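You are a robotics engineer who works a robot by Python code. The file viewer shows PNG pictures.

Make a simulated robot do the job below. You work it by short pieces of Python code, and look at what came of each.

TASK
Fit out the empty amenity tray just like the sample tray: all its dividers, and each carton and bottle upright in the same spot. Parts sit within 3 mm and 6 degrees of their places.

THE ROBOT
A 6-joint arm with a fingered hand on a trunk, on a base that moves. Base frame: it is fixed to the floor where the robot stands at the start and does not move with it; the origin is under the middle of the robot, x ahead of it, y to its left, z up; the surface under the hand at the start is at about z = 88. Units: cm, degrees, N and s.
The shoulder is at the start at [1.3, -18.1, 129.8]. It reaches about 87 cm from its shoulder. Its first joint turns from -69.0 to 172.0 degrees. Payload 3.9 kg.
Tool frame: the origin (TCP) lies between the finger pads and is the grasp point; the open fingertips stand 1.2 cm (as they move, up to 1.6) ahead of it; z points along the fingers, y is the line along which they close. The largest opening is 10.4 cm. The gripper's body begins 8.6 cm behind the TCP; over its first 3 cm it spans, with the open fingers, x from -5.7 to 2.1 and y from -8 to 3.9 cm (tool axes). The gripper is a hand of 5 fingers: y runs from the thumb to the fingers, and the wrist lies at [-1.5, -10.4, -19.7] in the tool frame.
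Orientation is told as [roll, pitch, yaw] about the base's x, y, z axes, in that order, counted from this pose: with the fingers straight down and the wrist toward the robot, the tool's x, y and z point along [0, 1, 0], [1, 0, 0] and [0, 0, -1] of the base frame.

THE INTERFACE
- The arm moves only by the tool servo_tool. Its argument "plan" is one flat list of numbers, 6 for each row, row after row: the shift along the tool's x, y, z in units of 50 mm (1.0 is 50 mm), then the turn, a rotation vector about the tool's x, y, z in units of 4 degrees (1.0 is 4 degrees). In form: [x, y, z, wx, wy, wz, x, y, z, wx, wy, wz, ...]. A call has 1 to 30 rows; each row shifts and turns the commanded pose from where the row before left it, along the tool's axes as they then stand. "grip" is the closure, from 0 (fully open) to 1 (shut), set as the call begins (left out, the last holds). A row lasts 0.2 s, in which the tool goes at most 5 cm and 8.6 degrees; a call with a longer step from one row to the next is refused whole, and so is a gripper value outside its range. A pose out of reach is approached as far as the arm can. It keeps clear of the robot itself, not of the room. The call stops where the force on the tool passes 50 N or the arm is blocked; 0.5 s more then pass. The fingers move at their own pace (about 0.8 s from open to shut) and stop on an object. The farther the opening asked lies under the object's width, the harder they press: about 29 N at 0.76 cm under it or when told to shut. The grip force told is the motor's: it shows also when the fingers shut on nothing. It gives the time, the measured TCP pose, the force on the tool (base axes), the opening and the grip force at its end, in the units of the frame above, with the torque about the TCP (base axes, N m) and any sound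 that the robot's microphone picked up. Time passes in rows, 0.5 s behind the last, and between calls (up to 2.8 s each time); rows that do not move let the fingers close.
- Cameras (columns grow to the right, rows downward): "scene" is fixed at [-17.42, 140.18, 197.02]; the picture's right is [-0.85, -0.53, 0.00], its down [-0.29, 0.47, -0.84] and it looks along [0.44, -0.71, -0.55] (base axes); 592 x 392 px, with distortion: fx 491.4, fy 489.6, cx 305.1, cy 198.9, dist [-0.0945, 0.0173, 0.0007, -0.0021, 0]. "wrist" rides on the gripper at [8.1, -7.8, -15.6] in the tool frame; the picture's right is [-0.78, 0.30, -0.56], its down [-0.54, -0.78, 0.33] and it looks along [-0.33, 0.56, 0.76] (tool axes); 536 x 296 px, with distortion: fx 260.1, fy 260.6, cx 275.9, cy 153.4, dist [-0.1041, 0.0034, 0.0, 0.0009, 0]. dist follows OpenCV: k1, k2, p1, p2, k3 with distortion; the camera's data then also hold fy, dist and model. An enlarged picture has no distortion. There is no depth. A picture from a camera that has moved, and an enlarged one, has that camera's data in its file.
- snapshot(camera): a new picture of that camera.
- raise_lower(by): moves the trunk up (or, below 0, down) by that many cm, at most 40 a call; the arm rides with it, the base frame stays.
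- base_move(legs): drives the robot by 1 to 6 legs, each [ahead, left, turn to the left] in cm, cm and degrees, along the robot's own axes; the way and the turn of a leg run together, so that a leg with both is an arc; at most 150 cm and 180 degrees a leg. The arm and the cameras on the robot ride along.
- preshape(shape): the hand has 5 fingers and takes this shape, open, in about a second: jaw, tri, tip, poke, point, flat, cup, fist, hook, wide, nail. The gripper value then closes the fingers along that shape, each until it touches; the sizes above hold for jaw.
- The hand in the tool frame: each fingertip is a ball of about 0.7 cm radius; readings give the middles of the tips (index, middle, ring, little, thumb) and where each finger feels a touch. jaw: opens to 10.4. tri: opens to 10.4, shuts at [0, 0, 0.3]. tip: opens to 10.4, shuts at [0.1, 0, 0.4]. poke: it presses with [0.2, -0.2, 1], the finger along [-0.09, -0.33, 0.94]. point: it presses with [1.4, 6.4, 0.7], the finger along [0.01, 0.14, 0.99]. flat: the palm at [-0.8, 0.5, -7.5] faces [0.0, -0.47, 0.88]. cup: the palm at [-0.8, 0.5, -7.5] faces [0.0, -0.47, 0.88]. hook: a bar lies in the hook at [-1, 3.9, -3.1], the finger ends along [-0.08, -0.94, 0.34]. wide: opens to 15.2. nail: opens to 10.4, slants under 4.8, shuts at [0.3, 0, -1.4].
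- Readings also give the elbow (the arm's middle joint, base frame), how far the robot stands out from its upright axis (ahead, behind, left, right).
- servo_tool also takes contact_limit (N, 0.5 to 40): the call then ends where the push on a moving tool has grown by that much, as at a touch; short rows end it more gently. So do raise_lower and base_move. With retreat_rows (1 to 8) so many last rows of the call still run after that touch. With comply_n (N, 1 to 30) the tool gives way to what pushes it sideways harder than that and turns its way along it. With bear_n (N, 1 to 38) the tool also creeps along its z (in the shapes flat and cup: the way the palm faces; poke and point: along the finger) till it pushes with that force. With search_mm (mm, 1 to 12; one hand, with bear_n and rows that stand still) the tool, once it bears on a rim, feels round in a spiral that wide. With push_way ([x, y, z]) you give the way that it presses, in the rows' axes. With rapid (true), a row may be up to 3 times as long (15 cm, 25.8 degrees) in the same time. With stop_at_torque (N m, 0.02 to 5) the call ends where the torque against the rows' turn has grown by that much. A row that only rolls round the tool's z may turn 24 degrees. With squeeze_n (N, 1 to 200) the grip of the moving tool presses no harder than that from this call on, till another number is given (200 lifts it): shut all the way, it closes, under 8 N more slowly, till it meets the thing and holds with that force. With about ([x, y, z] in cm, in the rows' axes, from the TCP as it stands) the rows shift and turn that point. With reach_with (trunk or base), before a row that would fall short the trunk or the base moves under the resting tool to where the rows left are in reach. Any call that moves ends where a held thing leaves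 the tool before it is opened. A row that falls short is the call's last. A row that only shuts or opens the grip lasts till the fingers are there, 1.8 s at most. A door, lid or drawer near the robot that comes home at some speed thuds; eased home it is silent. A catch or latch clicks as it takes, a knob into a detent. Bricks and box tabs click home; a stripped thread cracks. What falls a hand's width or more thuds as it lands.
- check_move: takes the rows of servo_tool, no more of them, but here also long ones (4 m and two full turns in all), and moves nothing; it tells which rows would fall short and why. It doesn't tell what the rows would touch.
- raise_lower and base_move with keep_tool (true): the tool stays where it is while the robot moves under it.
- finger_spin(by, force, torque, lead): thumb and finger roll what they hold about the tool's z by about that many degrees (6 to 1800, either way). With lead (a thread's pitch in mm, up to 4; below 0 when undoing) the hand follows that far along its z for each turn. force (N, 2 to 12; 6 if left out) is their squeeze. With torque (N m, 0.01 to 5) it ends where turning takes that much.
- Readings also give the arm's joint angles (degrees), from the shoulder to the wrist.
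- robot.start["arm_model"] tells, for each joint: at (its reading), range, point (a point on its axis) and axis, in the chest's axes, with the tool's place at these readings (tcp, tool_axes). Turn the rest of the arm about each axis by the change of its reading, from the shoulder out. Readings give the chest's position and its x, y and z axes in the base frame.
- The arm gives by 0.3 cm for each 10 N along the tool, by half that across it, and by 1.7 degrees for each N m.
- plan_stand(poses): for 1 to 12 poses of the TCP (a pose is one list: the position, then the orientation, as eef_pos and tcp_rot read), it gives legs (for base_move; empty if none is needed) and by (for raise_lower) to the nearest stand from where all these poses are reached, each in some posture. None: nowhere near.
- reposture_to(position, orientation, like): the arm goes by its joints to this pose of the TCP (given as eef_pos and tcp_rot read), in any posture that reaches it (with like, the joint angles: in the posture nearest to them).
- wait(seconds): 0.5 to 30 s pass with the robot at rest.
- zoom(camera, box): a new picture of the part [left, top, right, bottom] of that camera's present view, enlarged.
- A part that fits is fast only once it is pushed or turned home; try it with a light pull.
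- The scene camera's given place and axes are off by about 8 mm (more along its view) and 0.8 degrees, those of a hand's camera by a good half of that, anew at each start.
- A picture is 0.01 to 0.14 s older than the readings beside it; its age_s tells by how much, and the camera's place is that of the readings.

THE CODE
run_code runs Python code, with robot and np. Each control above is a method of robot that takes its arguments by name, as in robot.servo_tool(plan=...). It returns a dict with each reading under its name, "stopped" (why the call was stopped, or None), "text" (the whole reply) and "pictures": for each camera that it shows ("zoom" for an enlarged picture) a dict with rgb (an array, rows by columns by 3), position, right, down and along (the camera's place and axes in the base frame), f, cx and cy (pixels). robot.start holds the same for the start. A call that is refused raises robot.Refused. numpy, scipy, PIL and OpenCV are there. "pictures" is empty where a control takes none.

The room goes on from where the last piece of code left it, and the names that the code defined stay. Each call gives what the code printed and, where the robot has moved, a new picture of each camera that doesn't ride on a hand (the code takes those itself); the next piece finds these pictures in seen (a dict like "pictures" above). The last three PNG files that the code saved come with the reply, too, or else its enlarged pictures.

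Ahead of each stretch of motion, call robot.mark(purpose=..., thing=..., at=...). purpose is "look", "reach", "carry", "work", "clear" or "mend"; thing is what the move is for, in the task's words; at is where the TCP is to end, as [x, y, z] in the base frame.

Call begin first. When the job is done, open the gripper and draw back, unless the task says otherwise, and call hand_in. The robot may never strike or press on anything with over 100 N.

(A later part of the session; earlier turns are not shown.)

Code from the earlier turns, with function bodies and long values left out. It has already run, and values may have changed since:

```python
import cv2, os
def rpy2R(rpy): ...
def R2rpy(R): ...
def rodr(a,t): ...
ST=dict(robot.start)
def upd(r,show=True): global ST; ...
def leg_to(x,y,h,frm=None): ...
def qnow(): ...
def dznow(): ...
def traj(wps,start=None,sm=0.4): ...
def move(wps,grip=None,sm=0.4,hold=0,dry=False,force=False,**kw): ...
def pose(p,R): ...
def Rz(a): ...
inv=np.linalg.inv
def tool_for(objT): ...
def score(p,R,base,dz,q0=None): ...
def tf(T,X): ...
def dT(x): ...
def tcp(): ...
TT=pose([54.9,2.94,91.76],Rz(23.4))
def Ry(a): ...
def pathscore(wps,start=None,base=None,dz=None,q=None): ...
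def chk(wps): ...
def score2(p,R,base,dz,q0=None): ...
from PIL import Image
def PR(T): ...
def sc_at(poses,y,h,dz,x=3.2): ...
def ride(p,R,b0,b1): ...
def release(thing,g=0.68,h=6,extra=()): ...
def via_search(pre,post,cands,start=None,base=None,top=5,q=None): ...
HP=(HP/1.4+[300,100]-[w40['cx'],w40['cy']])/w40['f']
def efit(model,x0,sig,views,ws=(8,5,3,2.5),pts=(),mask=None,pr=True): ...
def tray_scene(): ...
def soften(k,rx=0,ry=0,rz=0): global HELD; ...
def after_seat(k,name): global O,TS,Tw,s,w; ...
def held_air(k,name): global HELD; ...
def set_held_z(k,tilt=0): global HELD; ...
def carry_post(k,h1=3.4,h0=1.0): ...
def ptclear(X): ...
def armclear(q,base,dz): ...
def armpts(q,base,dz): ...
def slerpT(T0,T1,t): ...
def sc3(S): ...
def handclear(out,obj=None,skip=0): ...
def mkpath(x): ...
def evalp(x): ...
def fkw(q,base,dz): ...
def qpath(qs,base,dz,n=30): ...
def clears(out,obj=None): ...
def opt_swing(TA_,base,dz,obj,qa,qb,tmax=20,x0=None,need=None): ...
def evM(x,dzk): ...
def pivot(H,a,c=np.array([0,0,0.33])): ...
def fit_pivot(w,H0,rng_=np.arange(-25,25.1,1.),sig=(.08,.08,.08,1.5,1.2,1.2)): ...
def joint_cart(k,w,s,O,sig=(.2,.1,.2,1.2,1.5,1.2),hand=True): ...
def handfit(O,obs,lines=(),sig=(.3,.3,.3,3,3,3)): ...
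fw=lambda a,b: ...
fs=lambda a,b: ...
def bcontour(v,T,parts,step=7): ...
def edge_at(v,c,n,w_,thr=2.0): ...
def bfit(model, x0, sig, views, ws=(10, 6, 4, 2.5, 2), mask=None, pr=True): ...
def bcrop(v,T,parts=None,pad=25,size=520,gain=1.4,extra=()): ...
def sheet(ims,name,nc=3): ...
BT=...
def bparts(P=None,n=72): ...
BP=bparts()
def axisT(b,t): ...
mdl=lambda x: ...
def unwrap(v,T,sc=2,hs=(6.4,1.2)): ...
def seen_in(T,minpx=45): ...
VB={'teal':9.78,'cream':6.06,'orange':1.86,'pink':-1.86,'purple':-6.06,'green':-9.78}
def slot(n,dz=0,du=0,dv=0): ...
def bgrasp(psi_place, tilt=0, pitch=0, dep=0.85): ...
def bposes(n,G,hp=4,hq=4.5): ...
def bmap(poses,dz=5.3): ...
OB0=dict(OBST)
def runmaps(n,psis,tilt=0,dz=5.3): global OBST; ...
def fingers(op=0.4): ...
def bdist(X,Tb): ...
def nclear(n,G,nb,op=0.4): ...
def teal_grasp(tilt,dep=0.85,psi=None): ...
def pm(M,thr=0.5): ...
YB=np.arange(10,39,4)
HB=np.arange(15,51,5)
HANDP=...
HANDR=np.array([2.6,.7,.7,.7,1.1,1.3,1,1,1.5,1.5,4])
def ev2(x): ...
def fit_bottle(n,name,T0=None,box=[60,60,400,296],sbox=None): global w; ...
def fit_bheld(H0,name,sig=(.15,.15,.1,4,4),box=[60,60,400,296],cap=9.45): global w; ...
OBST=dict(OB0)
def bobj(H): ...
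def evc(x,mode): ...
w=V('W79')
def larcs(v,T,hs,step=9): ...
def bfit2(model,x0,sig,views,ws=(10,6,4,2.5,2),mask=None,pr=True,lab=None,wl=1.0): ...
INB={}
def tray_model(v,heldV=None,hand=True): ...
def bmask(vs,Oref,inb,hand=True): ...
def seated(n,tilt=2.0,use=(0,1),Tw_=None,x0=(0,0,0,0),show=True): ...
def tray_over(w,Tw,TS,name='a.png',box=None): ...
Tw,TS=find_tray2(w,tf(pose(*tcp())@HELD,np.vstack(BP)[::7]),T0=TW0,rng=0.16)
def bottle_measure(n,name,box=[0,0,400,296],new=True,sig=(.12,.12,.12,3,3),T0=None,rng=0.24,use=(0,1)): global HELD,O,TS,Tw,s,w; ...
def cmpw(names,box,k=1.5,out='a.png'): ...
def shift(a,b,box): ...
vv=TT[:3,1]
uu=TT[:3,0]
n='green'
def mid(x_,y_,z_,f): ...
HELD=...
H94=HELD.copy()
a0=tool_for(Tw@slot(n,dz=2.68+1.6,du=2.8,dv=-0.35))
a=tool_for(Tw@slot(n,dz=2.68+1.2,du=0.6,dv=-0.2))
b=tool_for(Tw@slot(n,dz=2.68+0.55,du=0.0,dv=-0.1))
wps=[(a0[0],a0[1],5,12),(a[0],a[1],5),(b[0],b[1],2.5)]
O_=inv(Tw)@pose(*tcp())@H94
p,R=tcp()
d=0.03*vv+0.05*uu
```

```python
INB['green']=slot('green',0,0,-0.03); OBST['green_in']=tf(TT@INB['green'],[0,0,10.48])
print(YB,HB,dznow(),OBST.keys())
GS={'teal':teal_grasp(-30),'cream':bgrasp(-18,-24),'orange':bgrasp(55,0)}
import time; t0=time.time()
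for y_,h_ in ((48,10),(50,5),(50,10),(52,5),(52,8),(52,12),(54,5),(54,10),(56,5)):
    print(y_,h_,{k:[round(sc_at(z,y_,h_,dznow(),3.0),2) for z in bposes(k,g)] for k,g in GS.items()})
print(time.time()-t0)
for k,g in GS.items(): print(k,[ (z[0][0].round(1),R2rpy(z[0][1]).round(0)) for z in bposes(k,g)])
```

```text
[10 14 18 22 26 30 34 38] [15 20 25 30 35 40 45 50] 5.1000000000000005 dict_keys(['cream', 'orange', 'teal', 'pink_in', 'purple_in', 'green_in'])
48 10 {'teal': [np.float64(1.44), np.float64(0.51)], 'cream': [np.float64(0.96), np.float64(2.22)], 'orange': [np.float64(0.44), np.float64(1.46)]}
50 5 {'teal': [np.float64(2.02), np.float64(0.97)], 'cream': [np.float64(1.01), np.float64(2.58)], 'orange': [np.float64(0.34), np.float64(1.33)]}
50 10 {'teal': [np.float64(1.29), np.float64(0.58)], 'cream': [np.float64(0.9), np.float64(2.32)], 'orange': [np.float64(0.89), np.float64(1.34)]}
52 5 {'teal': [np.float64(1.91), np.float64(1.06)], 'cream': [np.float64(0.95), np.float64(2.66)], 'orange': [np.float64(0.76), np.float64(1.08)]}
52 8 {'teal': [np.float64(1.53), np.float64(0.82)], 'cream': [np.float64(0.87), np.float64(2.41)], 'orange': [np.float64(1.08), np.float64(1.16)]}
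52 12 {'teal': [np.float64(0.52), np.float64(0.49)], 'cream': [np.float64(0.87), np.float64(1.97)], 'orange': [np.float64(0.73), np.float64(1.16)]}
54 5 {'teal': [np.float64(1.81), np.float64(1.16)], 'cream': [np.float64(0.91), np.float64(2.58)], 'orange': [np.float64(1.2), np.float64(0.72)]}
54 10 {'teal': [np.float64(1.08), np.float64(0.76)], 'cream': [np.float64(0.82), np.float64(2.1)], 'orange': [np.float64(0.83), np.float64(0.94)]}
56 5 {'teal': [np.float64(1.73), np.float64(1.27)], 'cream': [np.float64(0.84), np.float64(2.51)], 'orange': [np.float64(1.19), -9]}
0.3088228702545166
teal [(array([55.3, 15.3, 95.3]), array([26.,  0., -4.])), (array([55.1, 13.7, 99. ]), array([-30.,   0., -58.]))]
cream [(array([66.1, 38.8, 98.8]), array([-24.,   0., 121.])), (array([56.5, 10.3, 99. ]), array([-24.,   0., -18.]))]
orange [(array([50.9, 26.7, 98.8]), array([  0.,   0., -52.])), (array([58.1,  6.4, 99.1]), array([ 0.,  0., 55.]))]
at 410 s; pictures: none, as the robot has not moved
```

```python
ST.pop('_T',None); p,R=tcp(); b0=list(ST['robot x, y, heading']); b1=[3.0,52.5,6.0]; leg=leg_to(*b1); print(leg)
def arc(b0,leg,f):
    th=np.radians(leg[2])*f; d=rodr([0,0,1],np.radians(b0[2])+th/2)[:2,:2]@(np.array(leg[:2])*f)*np.sinc(th/2/np.pi); return [b0[0]+d[0],b0[1]+d[1],b0[2]+leg[2]*f]
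pu=p+[0,0,5.5]; sc_,qu=score(pu,R,b0,dznow(),qnow()); print(sc_,qu.round(0))
for f in np.linspace(0,1,7):
    b=arc(b0,leg,f); pr_,Rr_=ride(pu,R,b0,b); print(np.round(b,1),pr_.round(1),round(handclear([(pr_,Rr_)]),1),round(armclear(qu,b,dznow()),1))
n='teal'; G=teal_grasp(-30); Pk=BT[n]@G; Hv=Pk@pose([0,0,-3.5],np.eye(3)); print(Hv[:3,3])
st=ride(pu,R,b0,b1)
for wps in ([PR(Hv)],[PR(Pk@pose([0,0,-7],np.eye(3))),PR(Hv)]):
    print(pathscore(wps,st,b1,None,qu),clears(traj(wps,st)[1]).round(1))
t_=OBST.pop('teal'); print('hand at pick',handclear([PR(Pk)]),handclear([PR(Hv)])); OBST['teal']=t_
```

```text
[9.041790337853465, 27.130501220287325, -24.5]
(np.float64(21.831967120325032), np.float64(3.1932803013489295), 16.315195472013897) [ -5.  58. 113.  17. -93.  53.]
[ 2.9 24.1 30.5] [ 62.5  -3.9 104.7] 4.0 16.3
[ 2.1 28.8 26.4] [ 59.5  -3.4 104.7] 3.5 17.5
[ 1.6 33.6 22.3] [ 56.6  -2.7 104.7] 4.0 18.6
[ 1.4 38.3 18.2] [ 53.7  -1.7 104.7] 5.2 18.9
[ 1.6 43.1 14.2] [ 50.9  -0.6 104.7] 6.8 19.3
[ 2.1 47.8 10.1] [ 48.2   0.7 104.7] 8.4 19.1
[ 3.  52.5  6. ] [ 45.6   2.3 104.7] 8.9 18.9
[55.14 13.82 98.48]
(array([23.9,  2. , 15.8]), 10) [8.7 8.1 6.6 5.3 4.5 3.6 2.9 2.5 1.9 1.7]
(array([-99.,   0.,   0.]), 4) [8.8 8.5 7.4 6.5 6.1 5.6 5.2 5.2 4.  2.5 1.7]
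hand at pick 0.8282262443889667 1.668766461866163
at 410 s; pictures: none, as the robot has not moved
```

```python
# what is close at the teal pick
X=tf(Pk,HANDP); t_=OBST.pop('teal'); d=ptclear(X)-HANDR; OBST['teal']=t_
for i in np.argsort(d)[:5]: print(HANDP[i].round(1),HANDR[i],X[i].round(1),d[i].round(2),tf(inv(TT),X[i]).round(1))
# option: draw back toward a pose that the drive carries near the teal hover
for tgt,Rt in (((53,12,105),rpy2R([0,0,-25])),((55,12,104),rpy2R([10,0,-15])),((55,12,104),rpy2R([26,0,-4])),((52,9,105),rpy2R([-10,0,-30])),((55,12,105),rpy2R([-20,0,-37]))):
    pb,Rb=ride(np.array(tgt,float),Rt,b1,b0); w_=[(p+[0,0,2.2],R,10),(p+[0,0,4.5],R),(pb,Rb)]
    sc1=pathscore(w_); q1=score2(pb,Rb,b0,dznow())[1]
    hc=min(handclear([ride(pb,Rb,b0,arc(b0,leg,f))]) for f in np.linspace(0,1,9)); ac=min(armclear(q1,arc(b0,leg,f),dznow()) for f in np.linspace(0,1,9))
    print(tgt,pb.round(1),R2rpy(Rb).round(0),sc1,round(hc,1),round(ac,1),pathscore([PR(Hv)],(np.array(tgt,float),Rt),b1,None,q1))
cands=[[(np.array([x_,y_,104.5]),rpy2R([r_,pt,ya]))] for x_,y_ in ((53,9),(56,10)) for r_ in (-15,0,15) for pt in (-12,0,12) for ya in (-35,-20,-5)]
res=via_search([],[PR(Hv)],cands,st,b1,q=qu)
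```

```text
[ 0.  -2.9  0.2] 0.7 [52.4 15.6 95.1] 0.83 [ 2.7 12.7  3.4]
[ 0.  -4.8 -4. ] 1.3 [50.3 14.  98.9] 1.71 [ 0.2 11.9  7.2]
[-0.9  2.6  0.3] 0.7 [57.8 14.5 94.7] 2.07 [7.2 9.4 2.9]
[-3.5 -0.7 -6.2] 1.0 [54.1  9.6 99.4] 2.45 [1.9 6.4 7.6]
[-5.  3. -7.] 1.0 [57.7  7.6 99.5] 2.56 [4.4 3.2 7.7]
(53, 12, 105) [ 65.2   8.  105. ] [ 0.  0. -0.] (array([23.6,  4. , 11.9]), 8) 5.9 15.9 (array([32.1,  5.4, 15.8]), 7)
(55, 12, 104) [ 67.    8.8 104. ] [10.  0. 10.] (array([24.7,  3.4, 11.9]), 9) 6.0 17.1 (array([38. ,  5.6, 15.8]), 5)
(55, 12, 104) [ 67.    8.8 104. ] [26.  0. 20.] (array([-99.,   0.,   0.]), 6) 5.7 15.6 (array([47.3,  5.2, 15.8]), 4)
(52, 9, 105) [ 65.5   4.9 105. ] [-10.   0.  -6.] (array([21.4,  4.3, 11.9]), 7) 4.4 14.2 (array([23.4,  5.6, 15.8]), 8)
(55, 12, 105) [ 67.    8.8 105. ] [-20.   0. -13.] (array([15.1,  4.8, 10.3]), 8) 6.3 10.3 (array([16.1,  7. , 13.1]), 10)
(1.02, 13, [12.1, 4.1, 15.4]) [([56.0, 10.0, 104.5], [-15.0, 12.0, -35.0])]
(1.0, 12, [17.3, 4.0, 15.8]) [([53.0, 9.0, 104.5], [-15.0, 0.0, -35.0])]
(1.0, 12, [11.2, 4.0, 15.8]) [([53.0, 9.0, 104.5], [-15.0, 12.0, -35.0])]
(1.0, 13, [20.3, 4.0, 13.1]) [([56.0, 10.0, 104.5], [-15.0, -12.0, -35.0])]
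(1.0, 13, [17.5, 4.0, 14.6]) [([56.0, 10.0, 104.5], [-15.0, 0.0, -35.0])]
at 410 s; pictures: none, as the robot has not moved
```

```python
pb,Rb=ride(np.array([53,12,105.]),rpy2R([0,0,-25]),b1,b0)
ex=[(p+[0,0,4.5],R),(pb,Rb)]; print(chk([(p+[0,0,2.2],R,10)]+ex),clears(traj([(p+[0,0,2.2],R,10)]+ex)[1]).round(1))
r=release('green bottle',g=0.70,extra=ex)
s=tray_scene()
for k_ in ('green','purple','pink'): _=seated(k_,tilt=0.01,use=(1,),show=False)
Image.fromarray(s['rgb']).save('b.png')
```

```text
every row is in reach [0.3 1.  2.5 3.2 3.6 4.5 5.8 6.4]
rows 9 min margin 24 at 4, max dq 4, lowest elbow [ 26.68 -11.37 112.75] end q [  6.  47. 112.  25. -85.  44.]
stop None t 412.8 p [65.11, 8.21, 105.17] rot [0.0, 0.3, -0.2] F [0.1, 0.2, -0.6] M [-0.01, 0.05, 0.0] gap 3.1 gf 0.0
   q [8.1, 45.1, 0.0, 112.9, 23.4, -87.5, 43.1] base [2.91, 24.12, 30.5] trunk [-45.1, 0.6] {}
   err [-0.09  0.21  0.17] [0.  0.3 0.3]
tray moved by (u,v,yaw) [0.   0.04 0.01]
bfit [(44, 0.38, 0.89)]
scene foot [ 0.02 -0.15] cap [ 0.02 -0.15]
bfit [(49, 0.34, 0.92)]
scene foot [ 0.01 -0.07] cap [ 0.01 -0.07]
bfit [(100, 0.56, 0.95)]
scene foot [-0.09 -0.19] cap [-0.09 -0.19]
at 413 s; pictures: scene, b.png
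```

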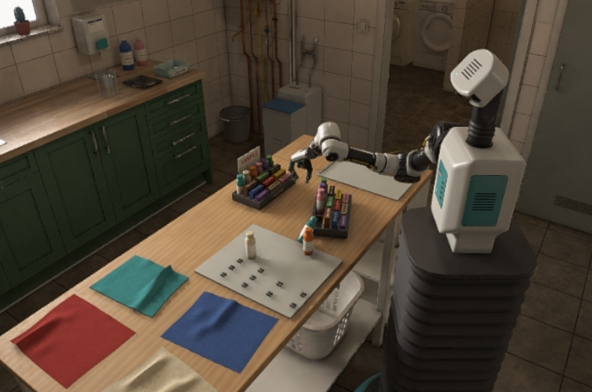

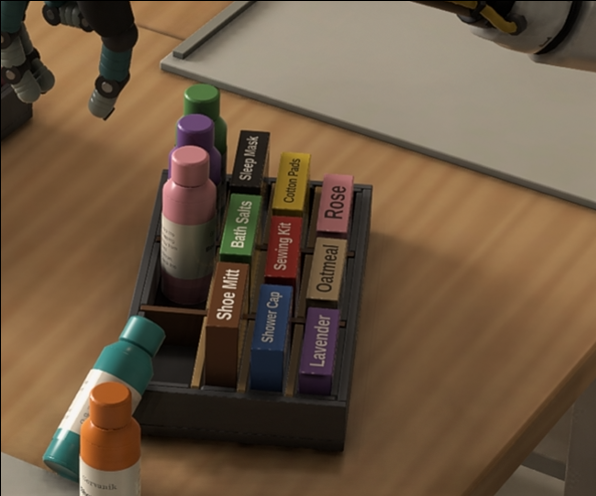

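```python
robot.mark(purpose="reach",thing="teal bottle",at=list(map(float,Pk[:3,3])))
r=upd(robot.base_move(legs=[leg_to(*b1)])); ST.pop('_T',None)
wps=[PR(Hv)]; c_=chk(wps); sc_=pathscore(wps); print(c_,sc_,clears(traj(wps)[1]).round(1))
if c_.startswith('every') and sc_[0][1]>3.5 and not r['stopped']:
    r=move(wps,grip=0.64)
    T1=fit_bottle(n,'W98',box=[0,0,400,296]); Image.fromarray(cv2.resize((255*(w['rgb']/255.)**(1/1.4)).astype(np.uint8),None,fx=0.6,fy=0.6,interpolation=cv2.INTER_AREA)).save('b.png')
```

```text
stop None t 415.5 p [53.18, 12.53, 105.11] rot [0.1, 0.3, -24.4] F [0.8, -0.4, -0.1] M [-0.02, 0.02, -0.01] gap 3.1 gf 0.0
   q [8.1, 45.2, 0.0, 112.8, 23.4, -87.3, 43.1] base [3.09, 52.84, 6.2] trunk [-45.1, 0.6] {}
every row is in reach (array([32. ,  5.3, 15.8]), 7) [7.5 6.5 5.3 4.1 3.  2.  1.7]
rows 7 min margin 32 at 0, max dq 10, lowest elbow [ 13.89  10.69 113.77] end q [  1.  57.  94.  71. -51.  18.]
stop None t 417.1 p [54.96, 13.86, 98.24] rot [25.5, -0.3, -4.4] F [-0.2, 0.7, -0.4] M [0.04, 0.0, -0.04] gap 3.45 gf 0.0
   q [1.0, 56.2, 0.0, 96.0, 68.5, -51.7, 20.3] base [3.09, 52.83, 6.2] trunk [-45.1, 0.6] {}
   err [-0.18  0.04 -0.24] [-0.2  -0.29 -0.2 ]
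bfit [(120, 0.65, 0.73)]
wrist: d [-0.09 -0.07 -0.04] at [55.72 23.35 89.54] pic-eef [ 0.03 -0.14  0.04]
at 417 s; pictures: scene, a.png, b.png
```

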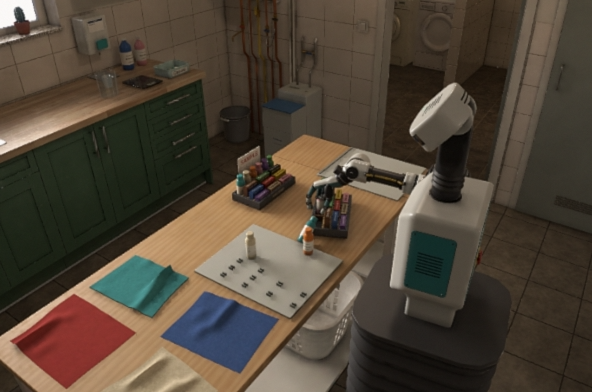

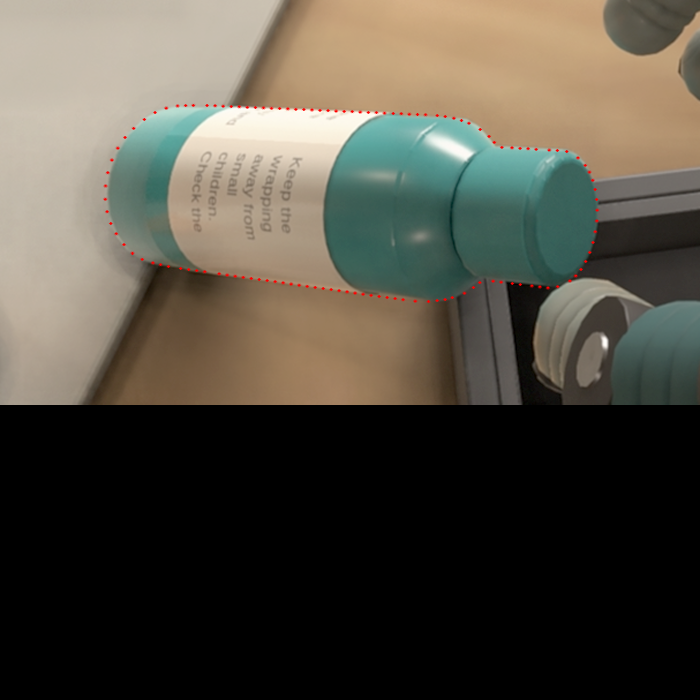

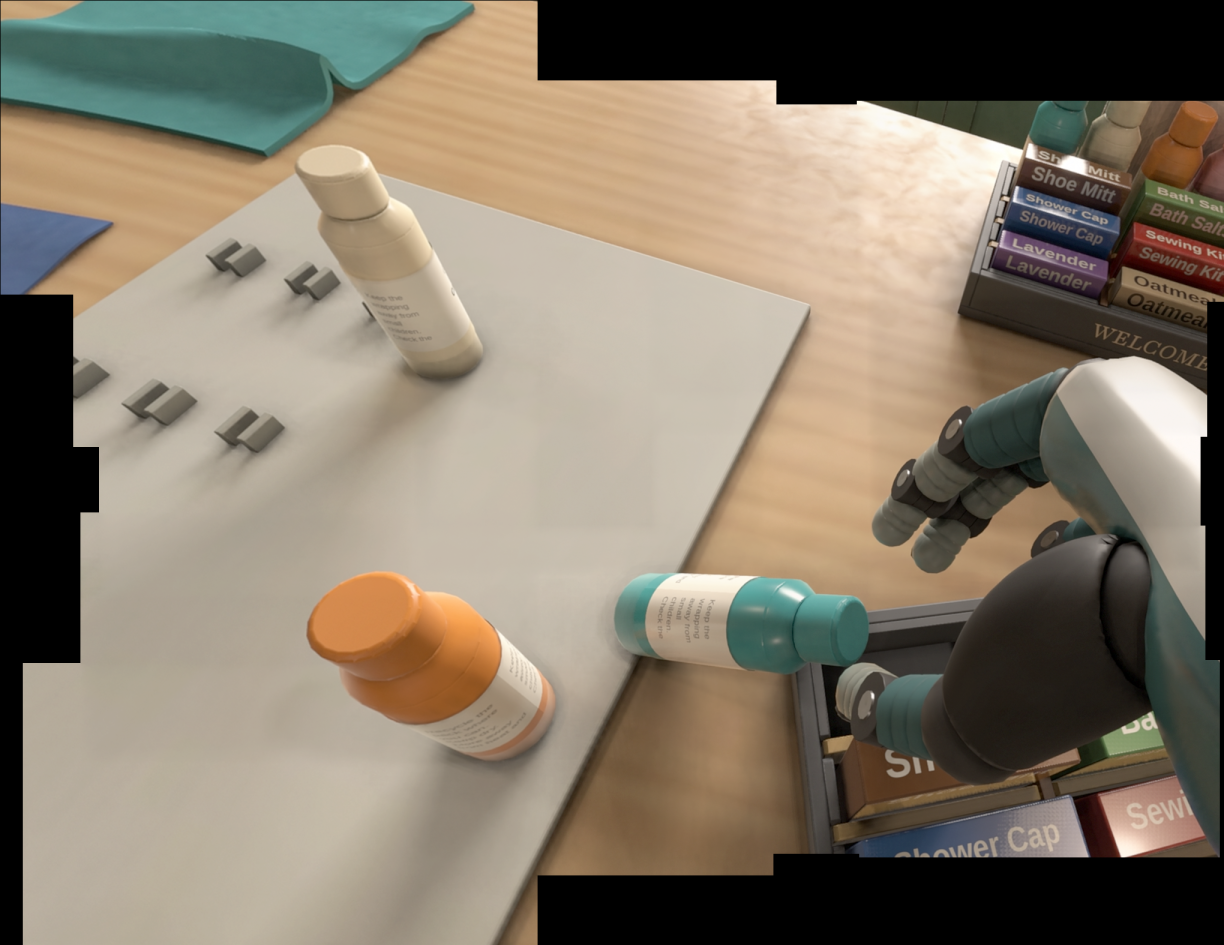

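```python
for tl in (-30,-22,-15,-8,0):
    g_=teal_grasp(tl); print(tl,[round(sc_at(z,52.83,6.2,dznow(),3.09),2) for z in bposes('teal',g_)][1],end='; ')
print()
Pk=T1@G; p,R=tcp()
r=move([PR(Pk@pose([0,0,-1.6],np.eye(3)))+(7,),PR(Pk)+(5,)],grip=0.63,sm=0.2,contact_limit=4)
T2=fit_bottle(n,'W99',T0=T1); Tt=pose(*tcp()); cc=tf(inv(Tt)@T2,[0,0,9.63]); print('cap in tool',cc.round(2))
```

```text
-30 0.99; -22 0.98; -15 1.02; -8 1.12; 0 1.37; 
rows 4 min margin 50 at 0, max dq 2, lowest elbow [ 12.7   10.06 114.09] end q [  2.  51.  92.  66. -52.  16.]
stop None t 418.9 p [55.16, 15.35, 95.36] rot [25.9, 0.0, -4.4] F [0.8, -0.4, -0.5] M [0.01, 0.0, 0.0] gap 3.65 gf 0.1
   q [2.5, 49.9, 0.0, 93.5, 64.5, -52.8, 17.7] base [3.08, 52.83, 6.2] trunk [-45.1, 0.6] {}
   err [-0.01  0.09  0.07] [ 0.22 -0.02 -0.2 ]
bfit [(142, 0.65, 0.86)]
wrist: d [ 0.02  0.09 -0.08] at [55.74 23.44 89.46] pic-eef [-0.06 -0.07 -0.1 ]
cap in tool [0.05 0.04 0.43]
at 419 s; pictures: scene, a.png
```

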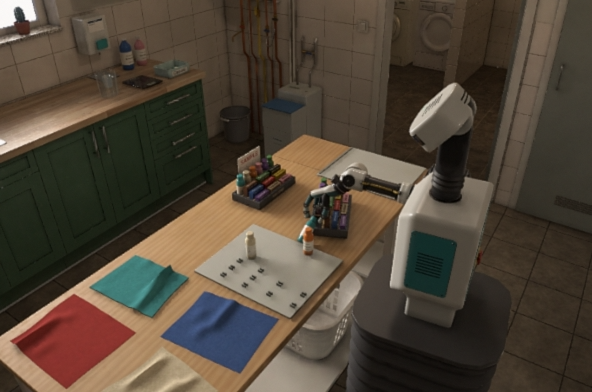

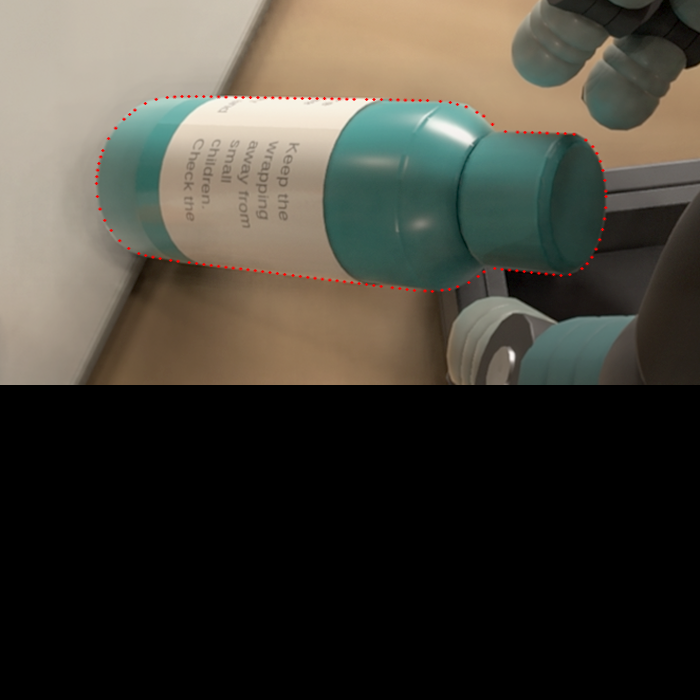

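```python
r=upd(robot.servo_tool(plan=[0]*12,grip=1.0,squeeze_n=14))
HELD=fit_bheld(inv(Tt)@T2,'W100')
OBST.pop('teal',None); OB0.pop('teal',None)
ST.pop('_T',None); p,R=tcp(); Ob=pose(p,R)@HELD; ax=Ob[:3,2]; print(Ob[:3,3],ax,np.degrees(np.arcsin(ax[2])))
k_=np.cross(ax,[0,0,1.]); k_/=np.linalg.norm(k_); full=np.degrees(np.arccos(ax[2]))
Rup=rodr(k_,np.radians(full))@Ob[:3,:3]; yaw0=np.degrees(np.arctan2(Rup[1,0],Rup[0,0])); dyaw=((203.4-yaw0)+180)%360-180; print(yaw0,dyaw)
def tp(f,g,b): return pose(b,Rz(g*dyaw)@rodr(k_,np.radians(full*f))@Ob[:3,:3])
b_=Ob[:3,3]
Os=[tp(0.3,0,b_+[0,-0.3,0.4]),tp(0.7,0.25,b_+[0.6,-1.6,2.2]),tp(1,0.7,np.array([57.0,18.3,93.8])),TT@slot(n,dz=2.68+1.7,du=1.2,dv=-0.1)]
wps=[tool_for(Os[0])+(10,30),tool_for(Os[1])+(12,32),tool_for(Os[2])+(12,32),tool_for(Os[3])+(9,30)]
for w_ in wps: print(w_[0].round(1),R2rpy(w_[1]).round(0))
print(chk(wps),pathscore(wps)); out=traj(wps)[1]; print(clears(out).round(1))
ring=np.array([[1.72*np.cos(t),1.72*np.sin(t),h] for t in np.arange(12)*np.pi/6 for h in (0,2,4,6)])
print(np.array([ptclear(tf(pose(*o)@HELD,ring)).min() for o in out]).round(1))
```

```text
stop None t 420.6 p [55.17, 15.4, 95.39] rot [26.0, -0.1, -4.4] F [0.0, 0.8, -0.1] M [0.02, -0.01, 0.0] gap 1.52 gf 9.8
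   q [2.5, 49.8, 0.0, 93.6, 64.4, -52.8, 17.8] base [3.08, 52.83, 6.2] trunk [-45.1, 0.6] {'touch': [[0.72, 0.85, 0.62], [-0.61, 1.07, 0.31], None, None, [-0.16, -1.15, 0.4]]}
bfit [(99, 0.3, 0.85)]
held d [-0.01 -0.13  0.18 -0.43 -0.03] cap in tool [ 0.07 -0.09  0.42] axis [-0.05 -0.82  0.56]
[55.63 23.46 89.74] [-0.06 -0.83  0.56] 34.159095865267886
-102.23595395849699 -54.364046041503
[55.3 17.1 97.9] [ 9. -0. -4.]
[ 55.5  19.3 101.4] [-13.  -0. -18.]
[ 57.2  18.4 103.6] [-30.  -1. -42.]
[ 56.2  14.  103.3] [-30.  -1. -58.]
every row is in reach (array([11.6,  7.8,  9.4]), 17)
[1.  1.4 2.1 3.  4.  5.  5.6 5.3 5.4 5.7 6.1 6.5 7.  7.7 7.9 7.4 7.3]
[0.  0.  0.  0.1 0.5 1.  1.6 2.2 2.3 1.6 1.1 1.3 1.7 1.8 1.7 1.6 1.6]
at 421 s; pictures: scene, a.png
```

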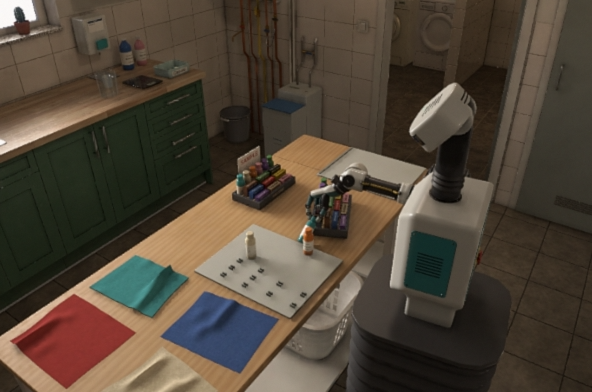

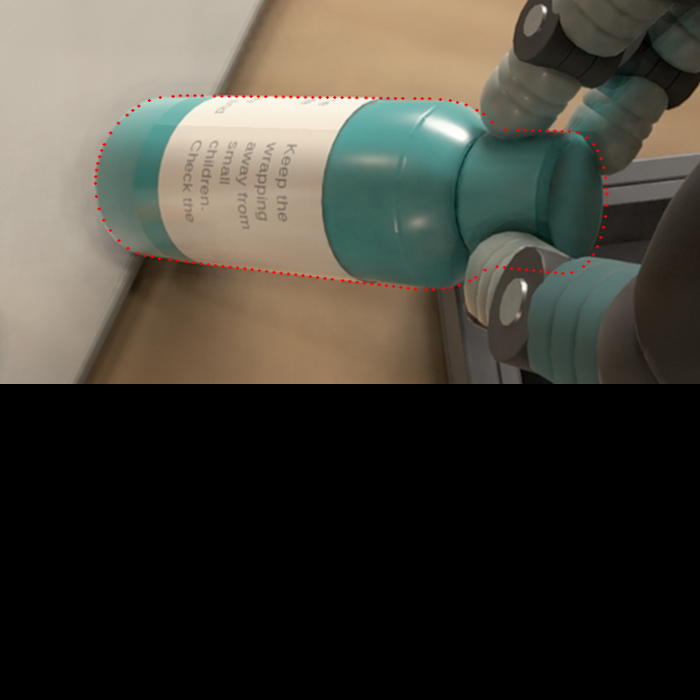

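```python
Os=[tp(0.3,0,b_+[0,-0.2,0.5]),tp(0.72,0.35,b_+[0.6,-1.4,2.6]),TT@slot(n,dz=2.68+2.2,du=2.6,dv=2.2)]
wps=[tool_for(Os[0])+(10,30),tool_for(Os[1])+(12,32),tool_for(Os[2])+(12,32)]
out=traj(wps)[1]; c_=chk(wps); print(c_,pathscore(wps),np.array([ptclear(tf(pose(*o)@HELD,ring)).min() for o in out]).round(1))
robot.mark(purpose="carry",thing="teal bottle",at=list(map(float,tool_for(TT@slot(n))[0])))
if c_.startswith('every'):
    r=move(wps)
    HELD=fit_bheld(HELD,'W101',sig=(.15,.15,.15,8,8),box=[0,0,400,296]); s=tray_scene()
    Image.fromarray(cv2.resize((255*(w['rgb']/255.)**(1/1.4)).astype(np.uint8),None,fx=0.6,fy=0.6,interpolation=cv2.INTER_AREA)).save('b.png'); Image.fromarray(s['rgb']).save('c.png')
```

```text
every row is in reach (array([10.3,  7.8, 10.5]), 16) [0.  0.  0.  0.2 0.7 1.2 1.7 2.3 2.8 2.  1.3 1.1 1.3 1.7 2.  2.1]
rows 16 min margin 10 at 15, max dq 11, lowest elbow [ 19.32  26.2  105.74] end q [  39.    8.   67.  -42. -105.   38.]
stop None t 424.4 p [56.74, 16.77, 103.82] rot [-30.0, -0.6, -58.1] F [-0.4, 0.6, -1.3] M [0.0, 0.01, 0.01] gap 1.42 gf 13.8
   q [39.8, 7.0, 0.0, 66.9, -43.1, -104.8, 37.1] base [3.08, 52.83, 6.2] trunk [-45.1, 0.6] {'touch': [[0.57, 0.63, 0.4], [-0.72, 1.11, 0.39], None, None, [-0.12, -1.02, 0.31]]}
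   err [0.14 0.11 0.01] [-0.16  0.09  0.34]
bfit [(60, 0.56, 0.67)]
held d [ 0.07 -0.07 -0.07 -4.53  1.08] cap in tool [ 0.05 -0.16  0.51] axis [ 0.02 -0.08  1.  ]
tray moved by (u,v,yaw) [ 0.02  0.04 -0.07]
at 424 s; pictures: scene, a.png, b.png, c.png
```

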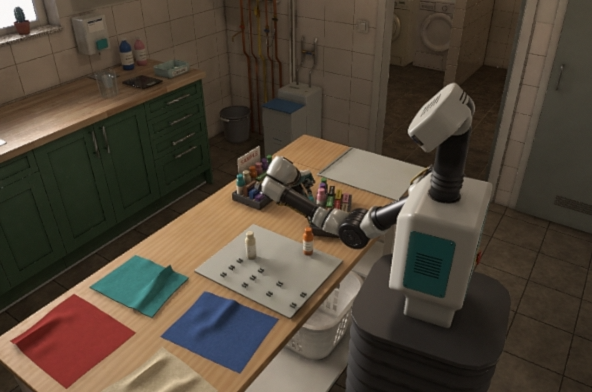

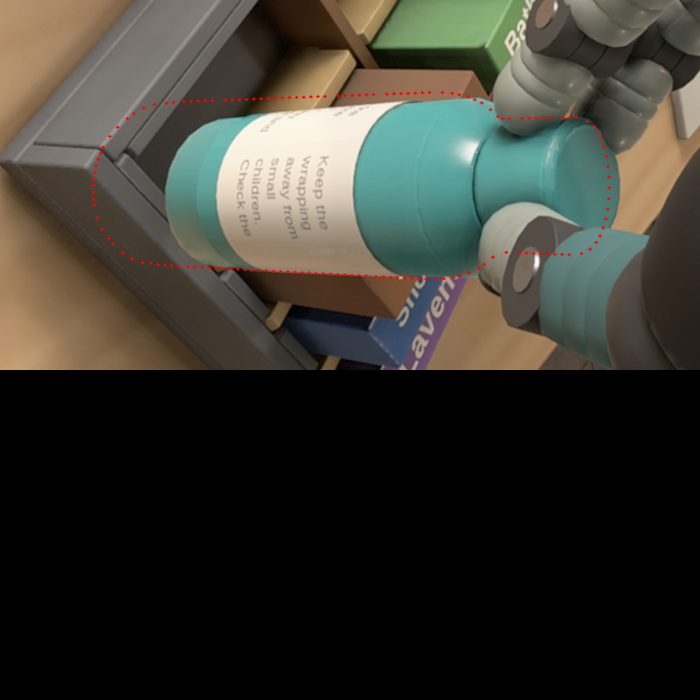

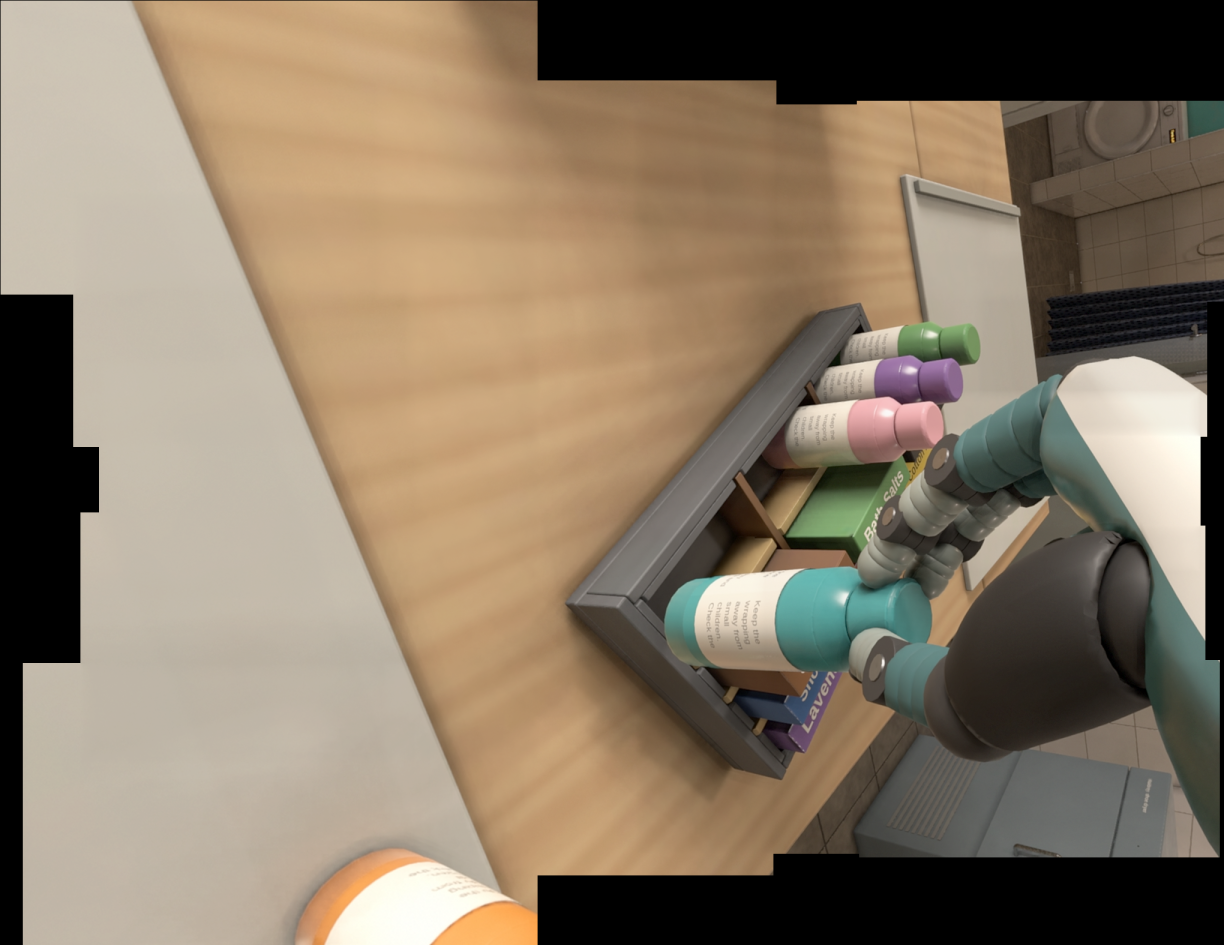

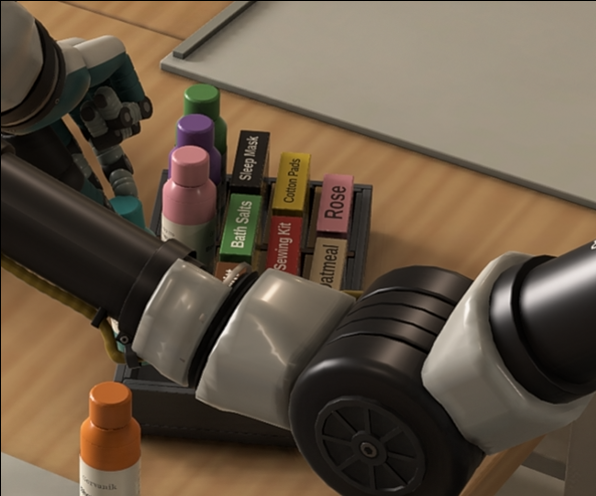

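```python
H100=inv(Tt)@T2  # pose at the grasp
Tt1=pose(*tcp()); cap=tf(H100,[0,0,9.63]); w['wr']=True
hp=(HP*w['f']+[w['cx'],w['cy']]).astype(np.float32)[5:]; maskh=lambda v_,c:cv2.pointPolygonTest(hp,(float(c[0]),float(c[1])),True)>-3
ims=[];Hs=[]
for a_ in (10,16,22):
    H0=pose([0,0,0.4],np.eye(3))@pose([0,0,0],Ry(-a_))@pose(-cap,np.eye(3))@H100; C=pose([0,0,9.45],np.eye(3)); mk=lambda x:H0@C@dT(np.r_[x,0])@inv(C)
    x=bfit2(lambda x:[Tt1@mk(x)],np.zeros(5),(.2,.2,.2,6,6),[w],ws=(30,20,14,8,5,3,2),mask=maskh); H=mk(x); Hs.append(H)
    print(a_,x.round(2),'cap',tf(H,[0,0,9.45]).round(2),'axis in tool',H[:3,2].round(3),'world',(Tt1@H)[:3,2].round(3),(Tt1@H)[:3,3].round(2)); ims.append(bcrop(w,Tt1@H,BP,pad=50,size=600))
print(H100[:3,2]); sheet(ims,'a.png',3)
```

```text
bfit [(116, 0.4, 0.87)]
10 [ 0.2  -0.01  0.09 -0.96  1.63] cap [-0.16 -0.04  0.55] axis in tool [-0.37  0.01 -0.93] world [0.13 0.07 0.99] [55.21 15.68 94.16]
bfit [(118, 0.4, 0.86)]
16 [ 0.2  -0.01  0.06 -1.81  7.59] cap [-0.16 -0.04  0.56] axis in tool [-0.37  0.01 -0.93] world [0.13 0.07 0.99] [55.21 15.68 94.15]
bfit [(82, 0.56, 0.73)]
22 [-0.13 -0.17  0.04  3.1   3.8 ] cap [ 0.17 -0.15  0.52] axis in tool [-0.19 -0.06 -0.98] world [0.24 0.23 0.94] [54.37 14.45 94.45]
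[-0.5   0.   -0.87]
at 424 s; pictures: a.png
```

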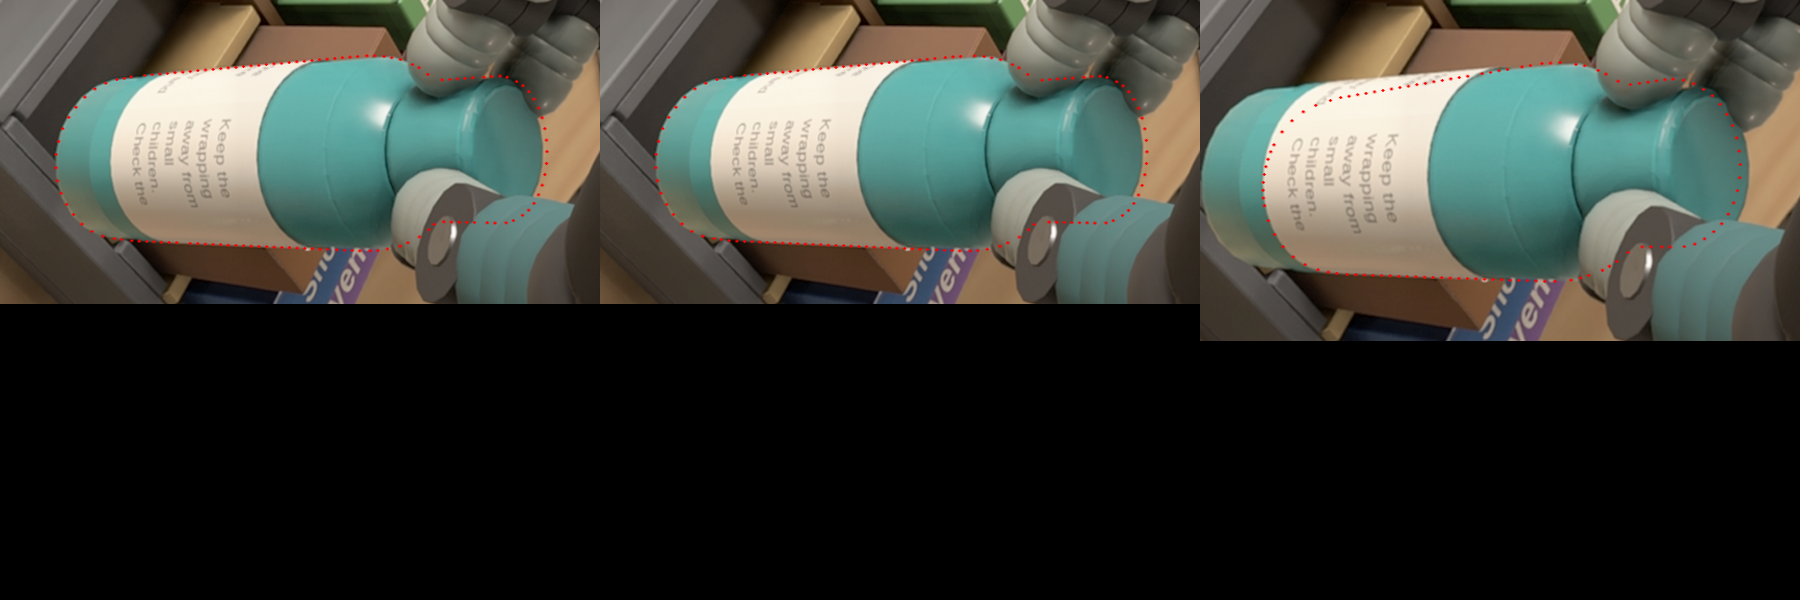

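```python
HELD=Hs[0]; bottle_measure(n,'W101',new=False,T0=TT,rng=0.48,use=(0,)); tray_over(w,Tw,TS,'b.png',box=[850,450,1750,1350])
for k_ in ('green','purple','pink'): _=seated(k_,tilt=0.01,use=(0,),show=False)
```

```text
tray 3.94 [54.99  2.8  91.82] [ 0.03 -0.   23.46] 30
bfit [(117, 0.41, 0.84)]
dx [ 0.01 -0.   -0.01  0.04  0.07] | bottom [1.07 1.94 2.32] cap [ 2.47  2.11 11.67] tilt 8.6 label 0.3
cap in tool [-0.17 -0.04  0.56]
bfit [(52, 0.53, 0.79)]
wrist foot [ 0.03 -0.1 ] cap [ 0.03 -0.1 ]
bfit [(53, 0.45, 0.92)]
wrist foot [0.04 0.07] cap [0.04 0.07]
bfit [(107, 0.67, 0.89)]
wrist foot [-0.08 -0.16] cap [-0.08 -0.16]
at 424 s; pictures: a.png, b.png
```

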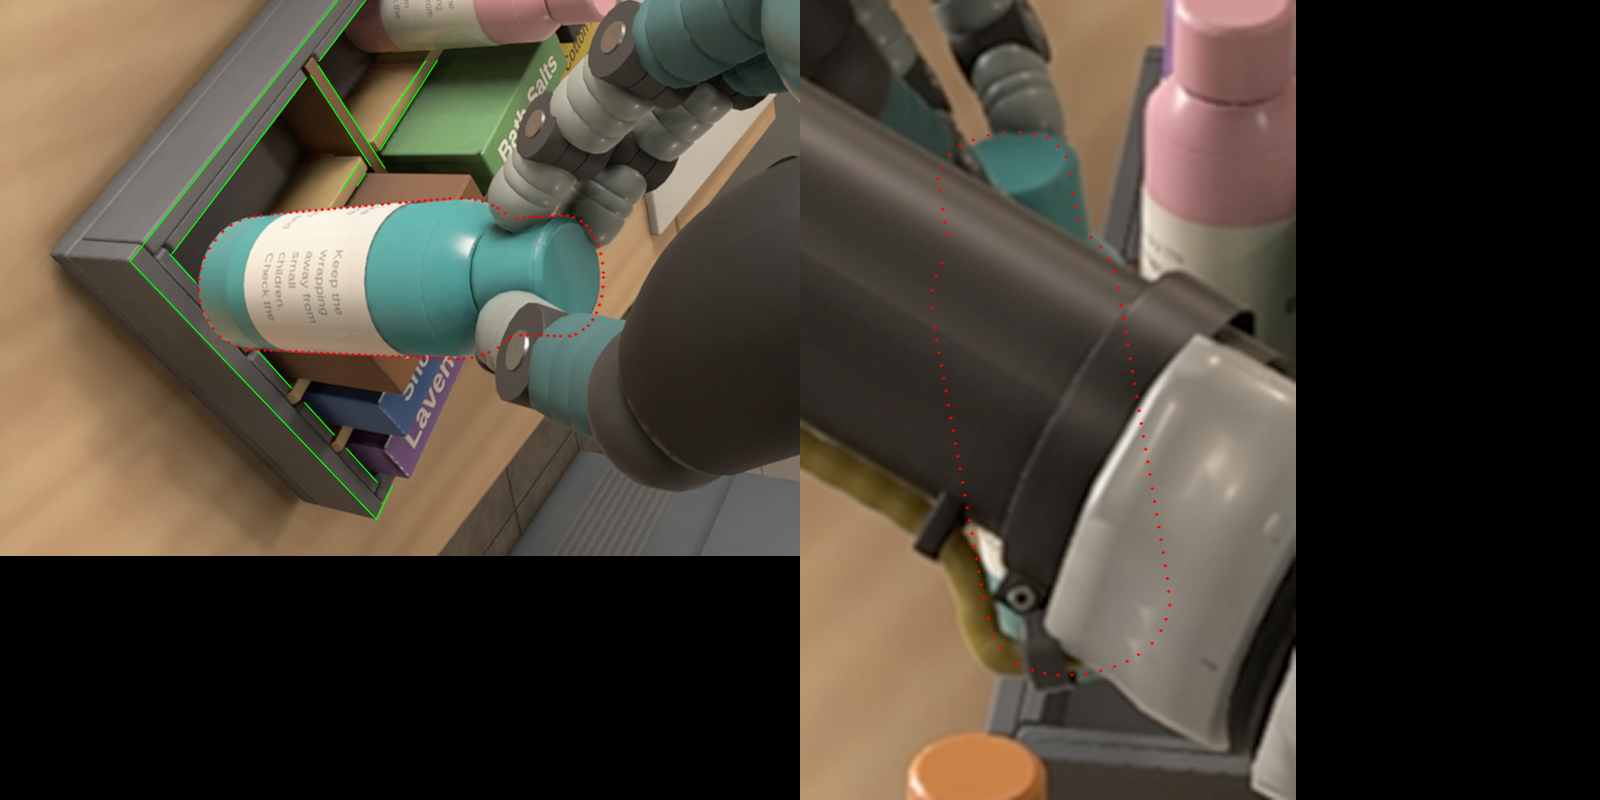

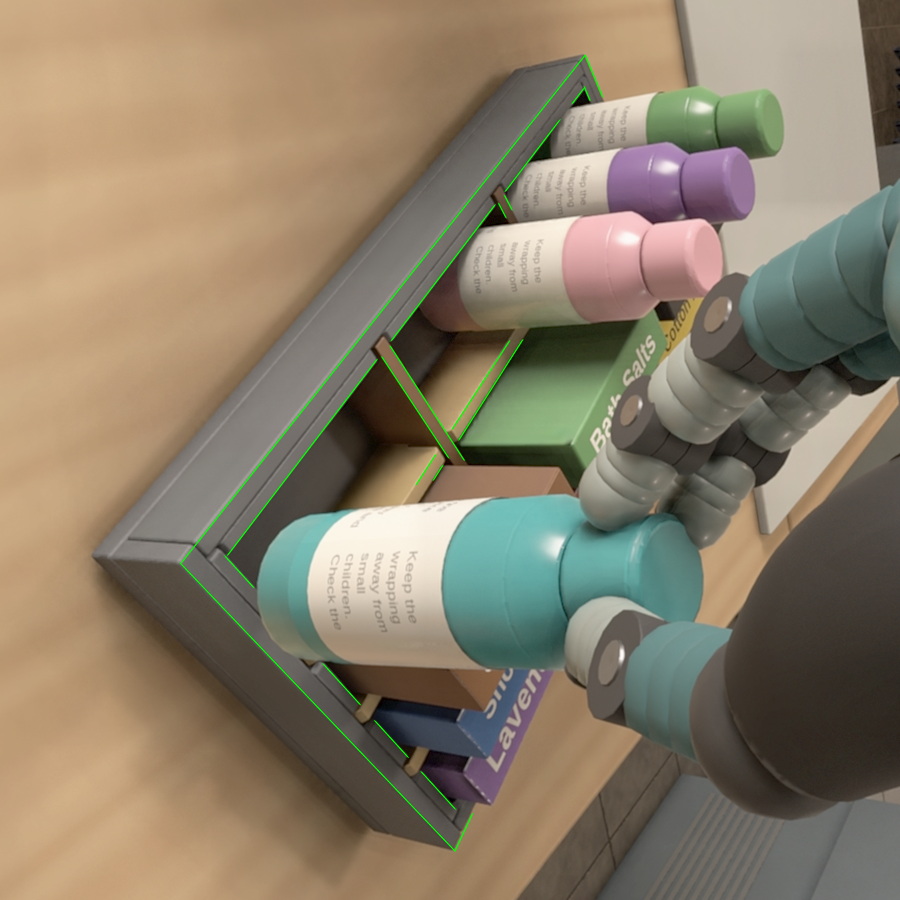

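```python
TW0=Tw.copy(); H101=HELD.copy()
a=tool_for(Tw@slot(n,dz=2.68+1.4,du=0.5,dv=0.0)); b=tool_for(Tw@slot(n,dz=2.68+0.6,du=0.05,dv=-0.5))
wps=[(a[0],a[1],5,14),(b[0],b[1],2.5)]; print(R2rpy(b[1]),pathscore(wps),chk(wps))
r=move(wps,sm=0.2,contact_limit=3)
bottle_measure(n,'W102',use=(0,)); Image.fromarray(s['rgb']).save('b.png')
```

```text
[-21.62  -0.72 -58.37] (array([10.8, 10.8,  9.4]), 8) every row is in reach
rows 7 min margin 11 at 0, max dq 3, lowest elbow [ 26.71  29.04 109.49] end q [  32.   14.   77.  -31. -103.   41.]
stop None t 427.2 p [55.53, 13.31, 102.16] rot [-21.7, -0.8, -58.4] F [-0.3, -0.9, -0.6] M [-0.05, -0.01, 0.01] gap 1.33 gf 13.9
   q [32.7, 13.3, 0.0, 77.5, -32.3, -103.1, 41.0] base [3.08, 52.83, 6.2] trunk [-45.1, 0.6] {'touch': [[0.46, 0.6, 0.46], [-0.66, 1.14, 0.38], None, None, [-0.18, -1.17, 0.22]]}
   err [-0.04  0.12 -0.18] [-0.11  0.02 -0.03]
tray moved by (u,v,yaw) [-0.    0.05  0.  ]
tray 3.93 [54.82  3.09 91.79] [-0.08 -0.09 23.48] 30
bfit [(114, 0.34, 0.89)]
dx [ 0.01 -0.01  0.04 -0.44 -2.17] | bottom [-0.29 -0.45  0.59] cap [ 0.06 -0.55 10.03] tilt 2.2 label -0.1
cap in tool [-0.18 -0.05  0.53]
at 427 s; pictures: scene, a.png, b.png
```

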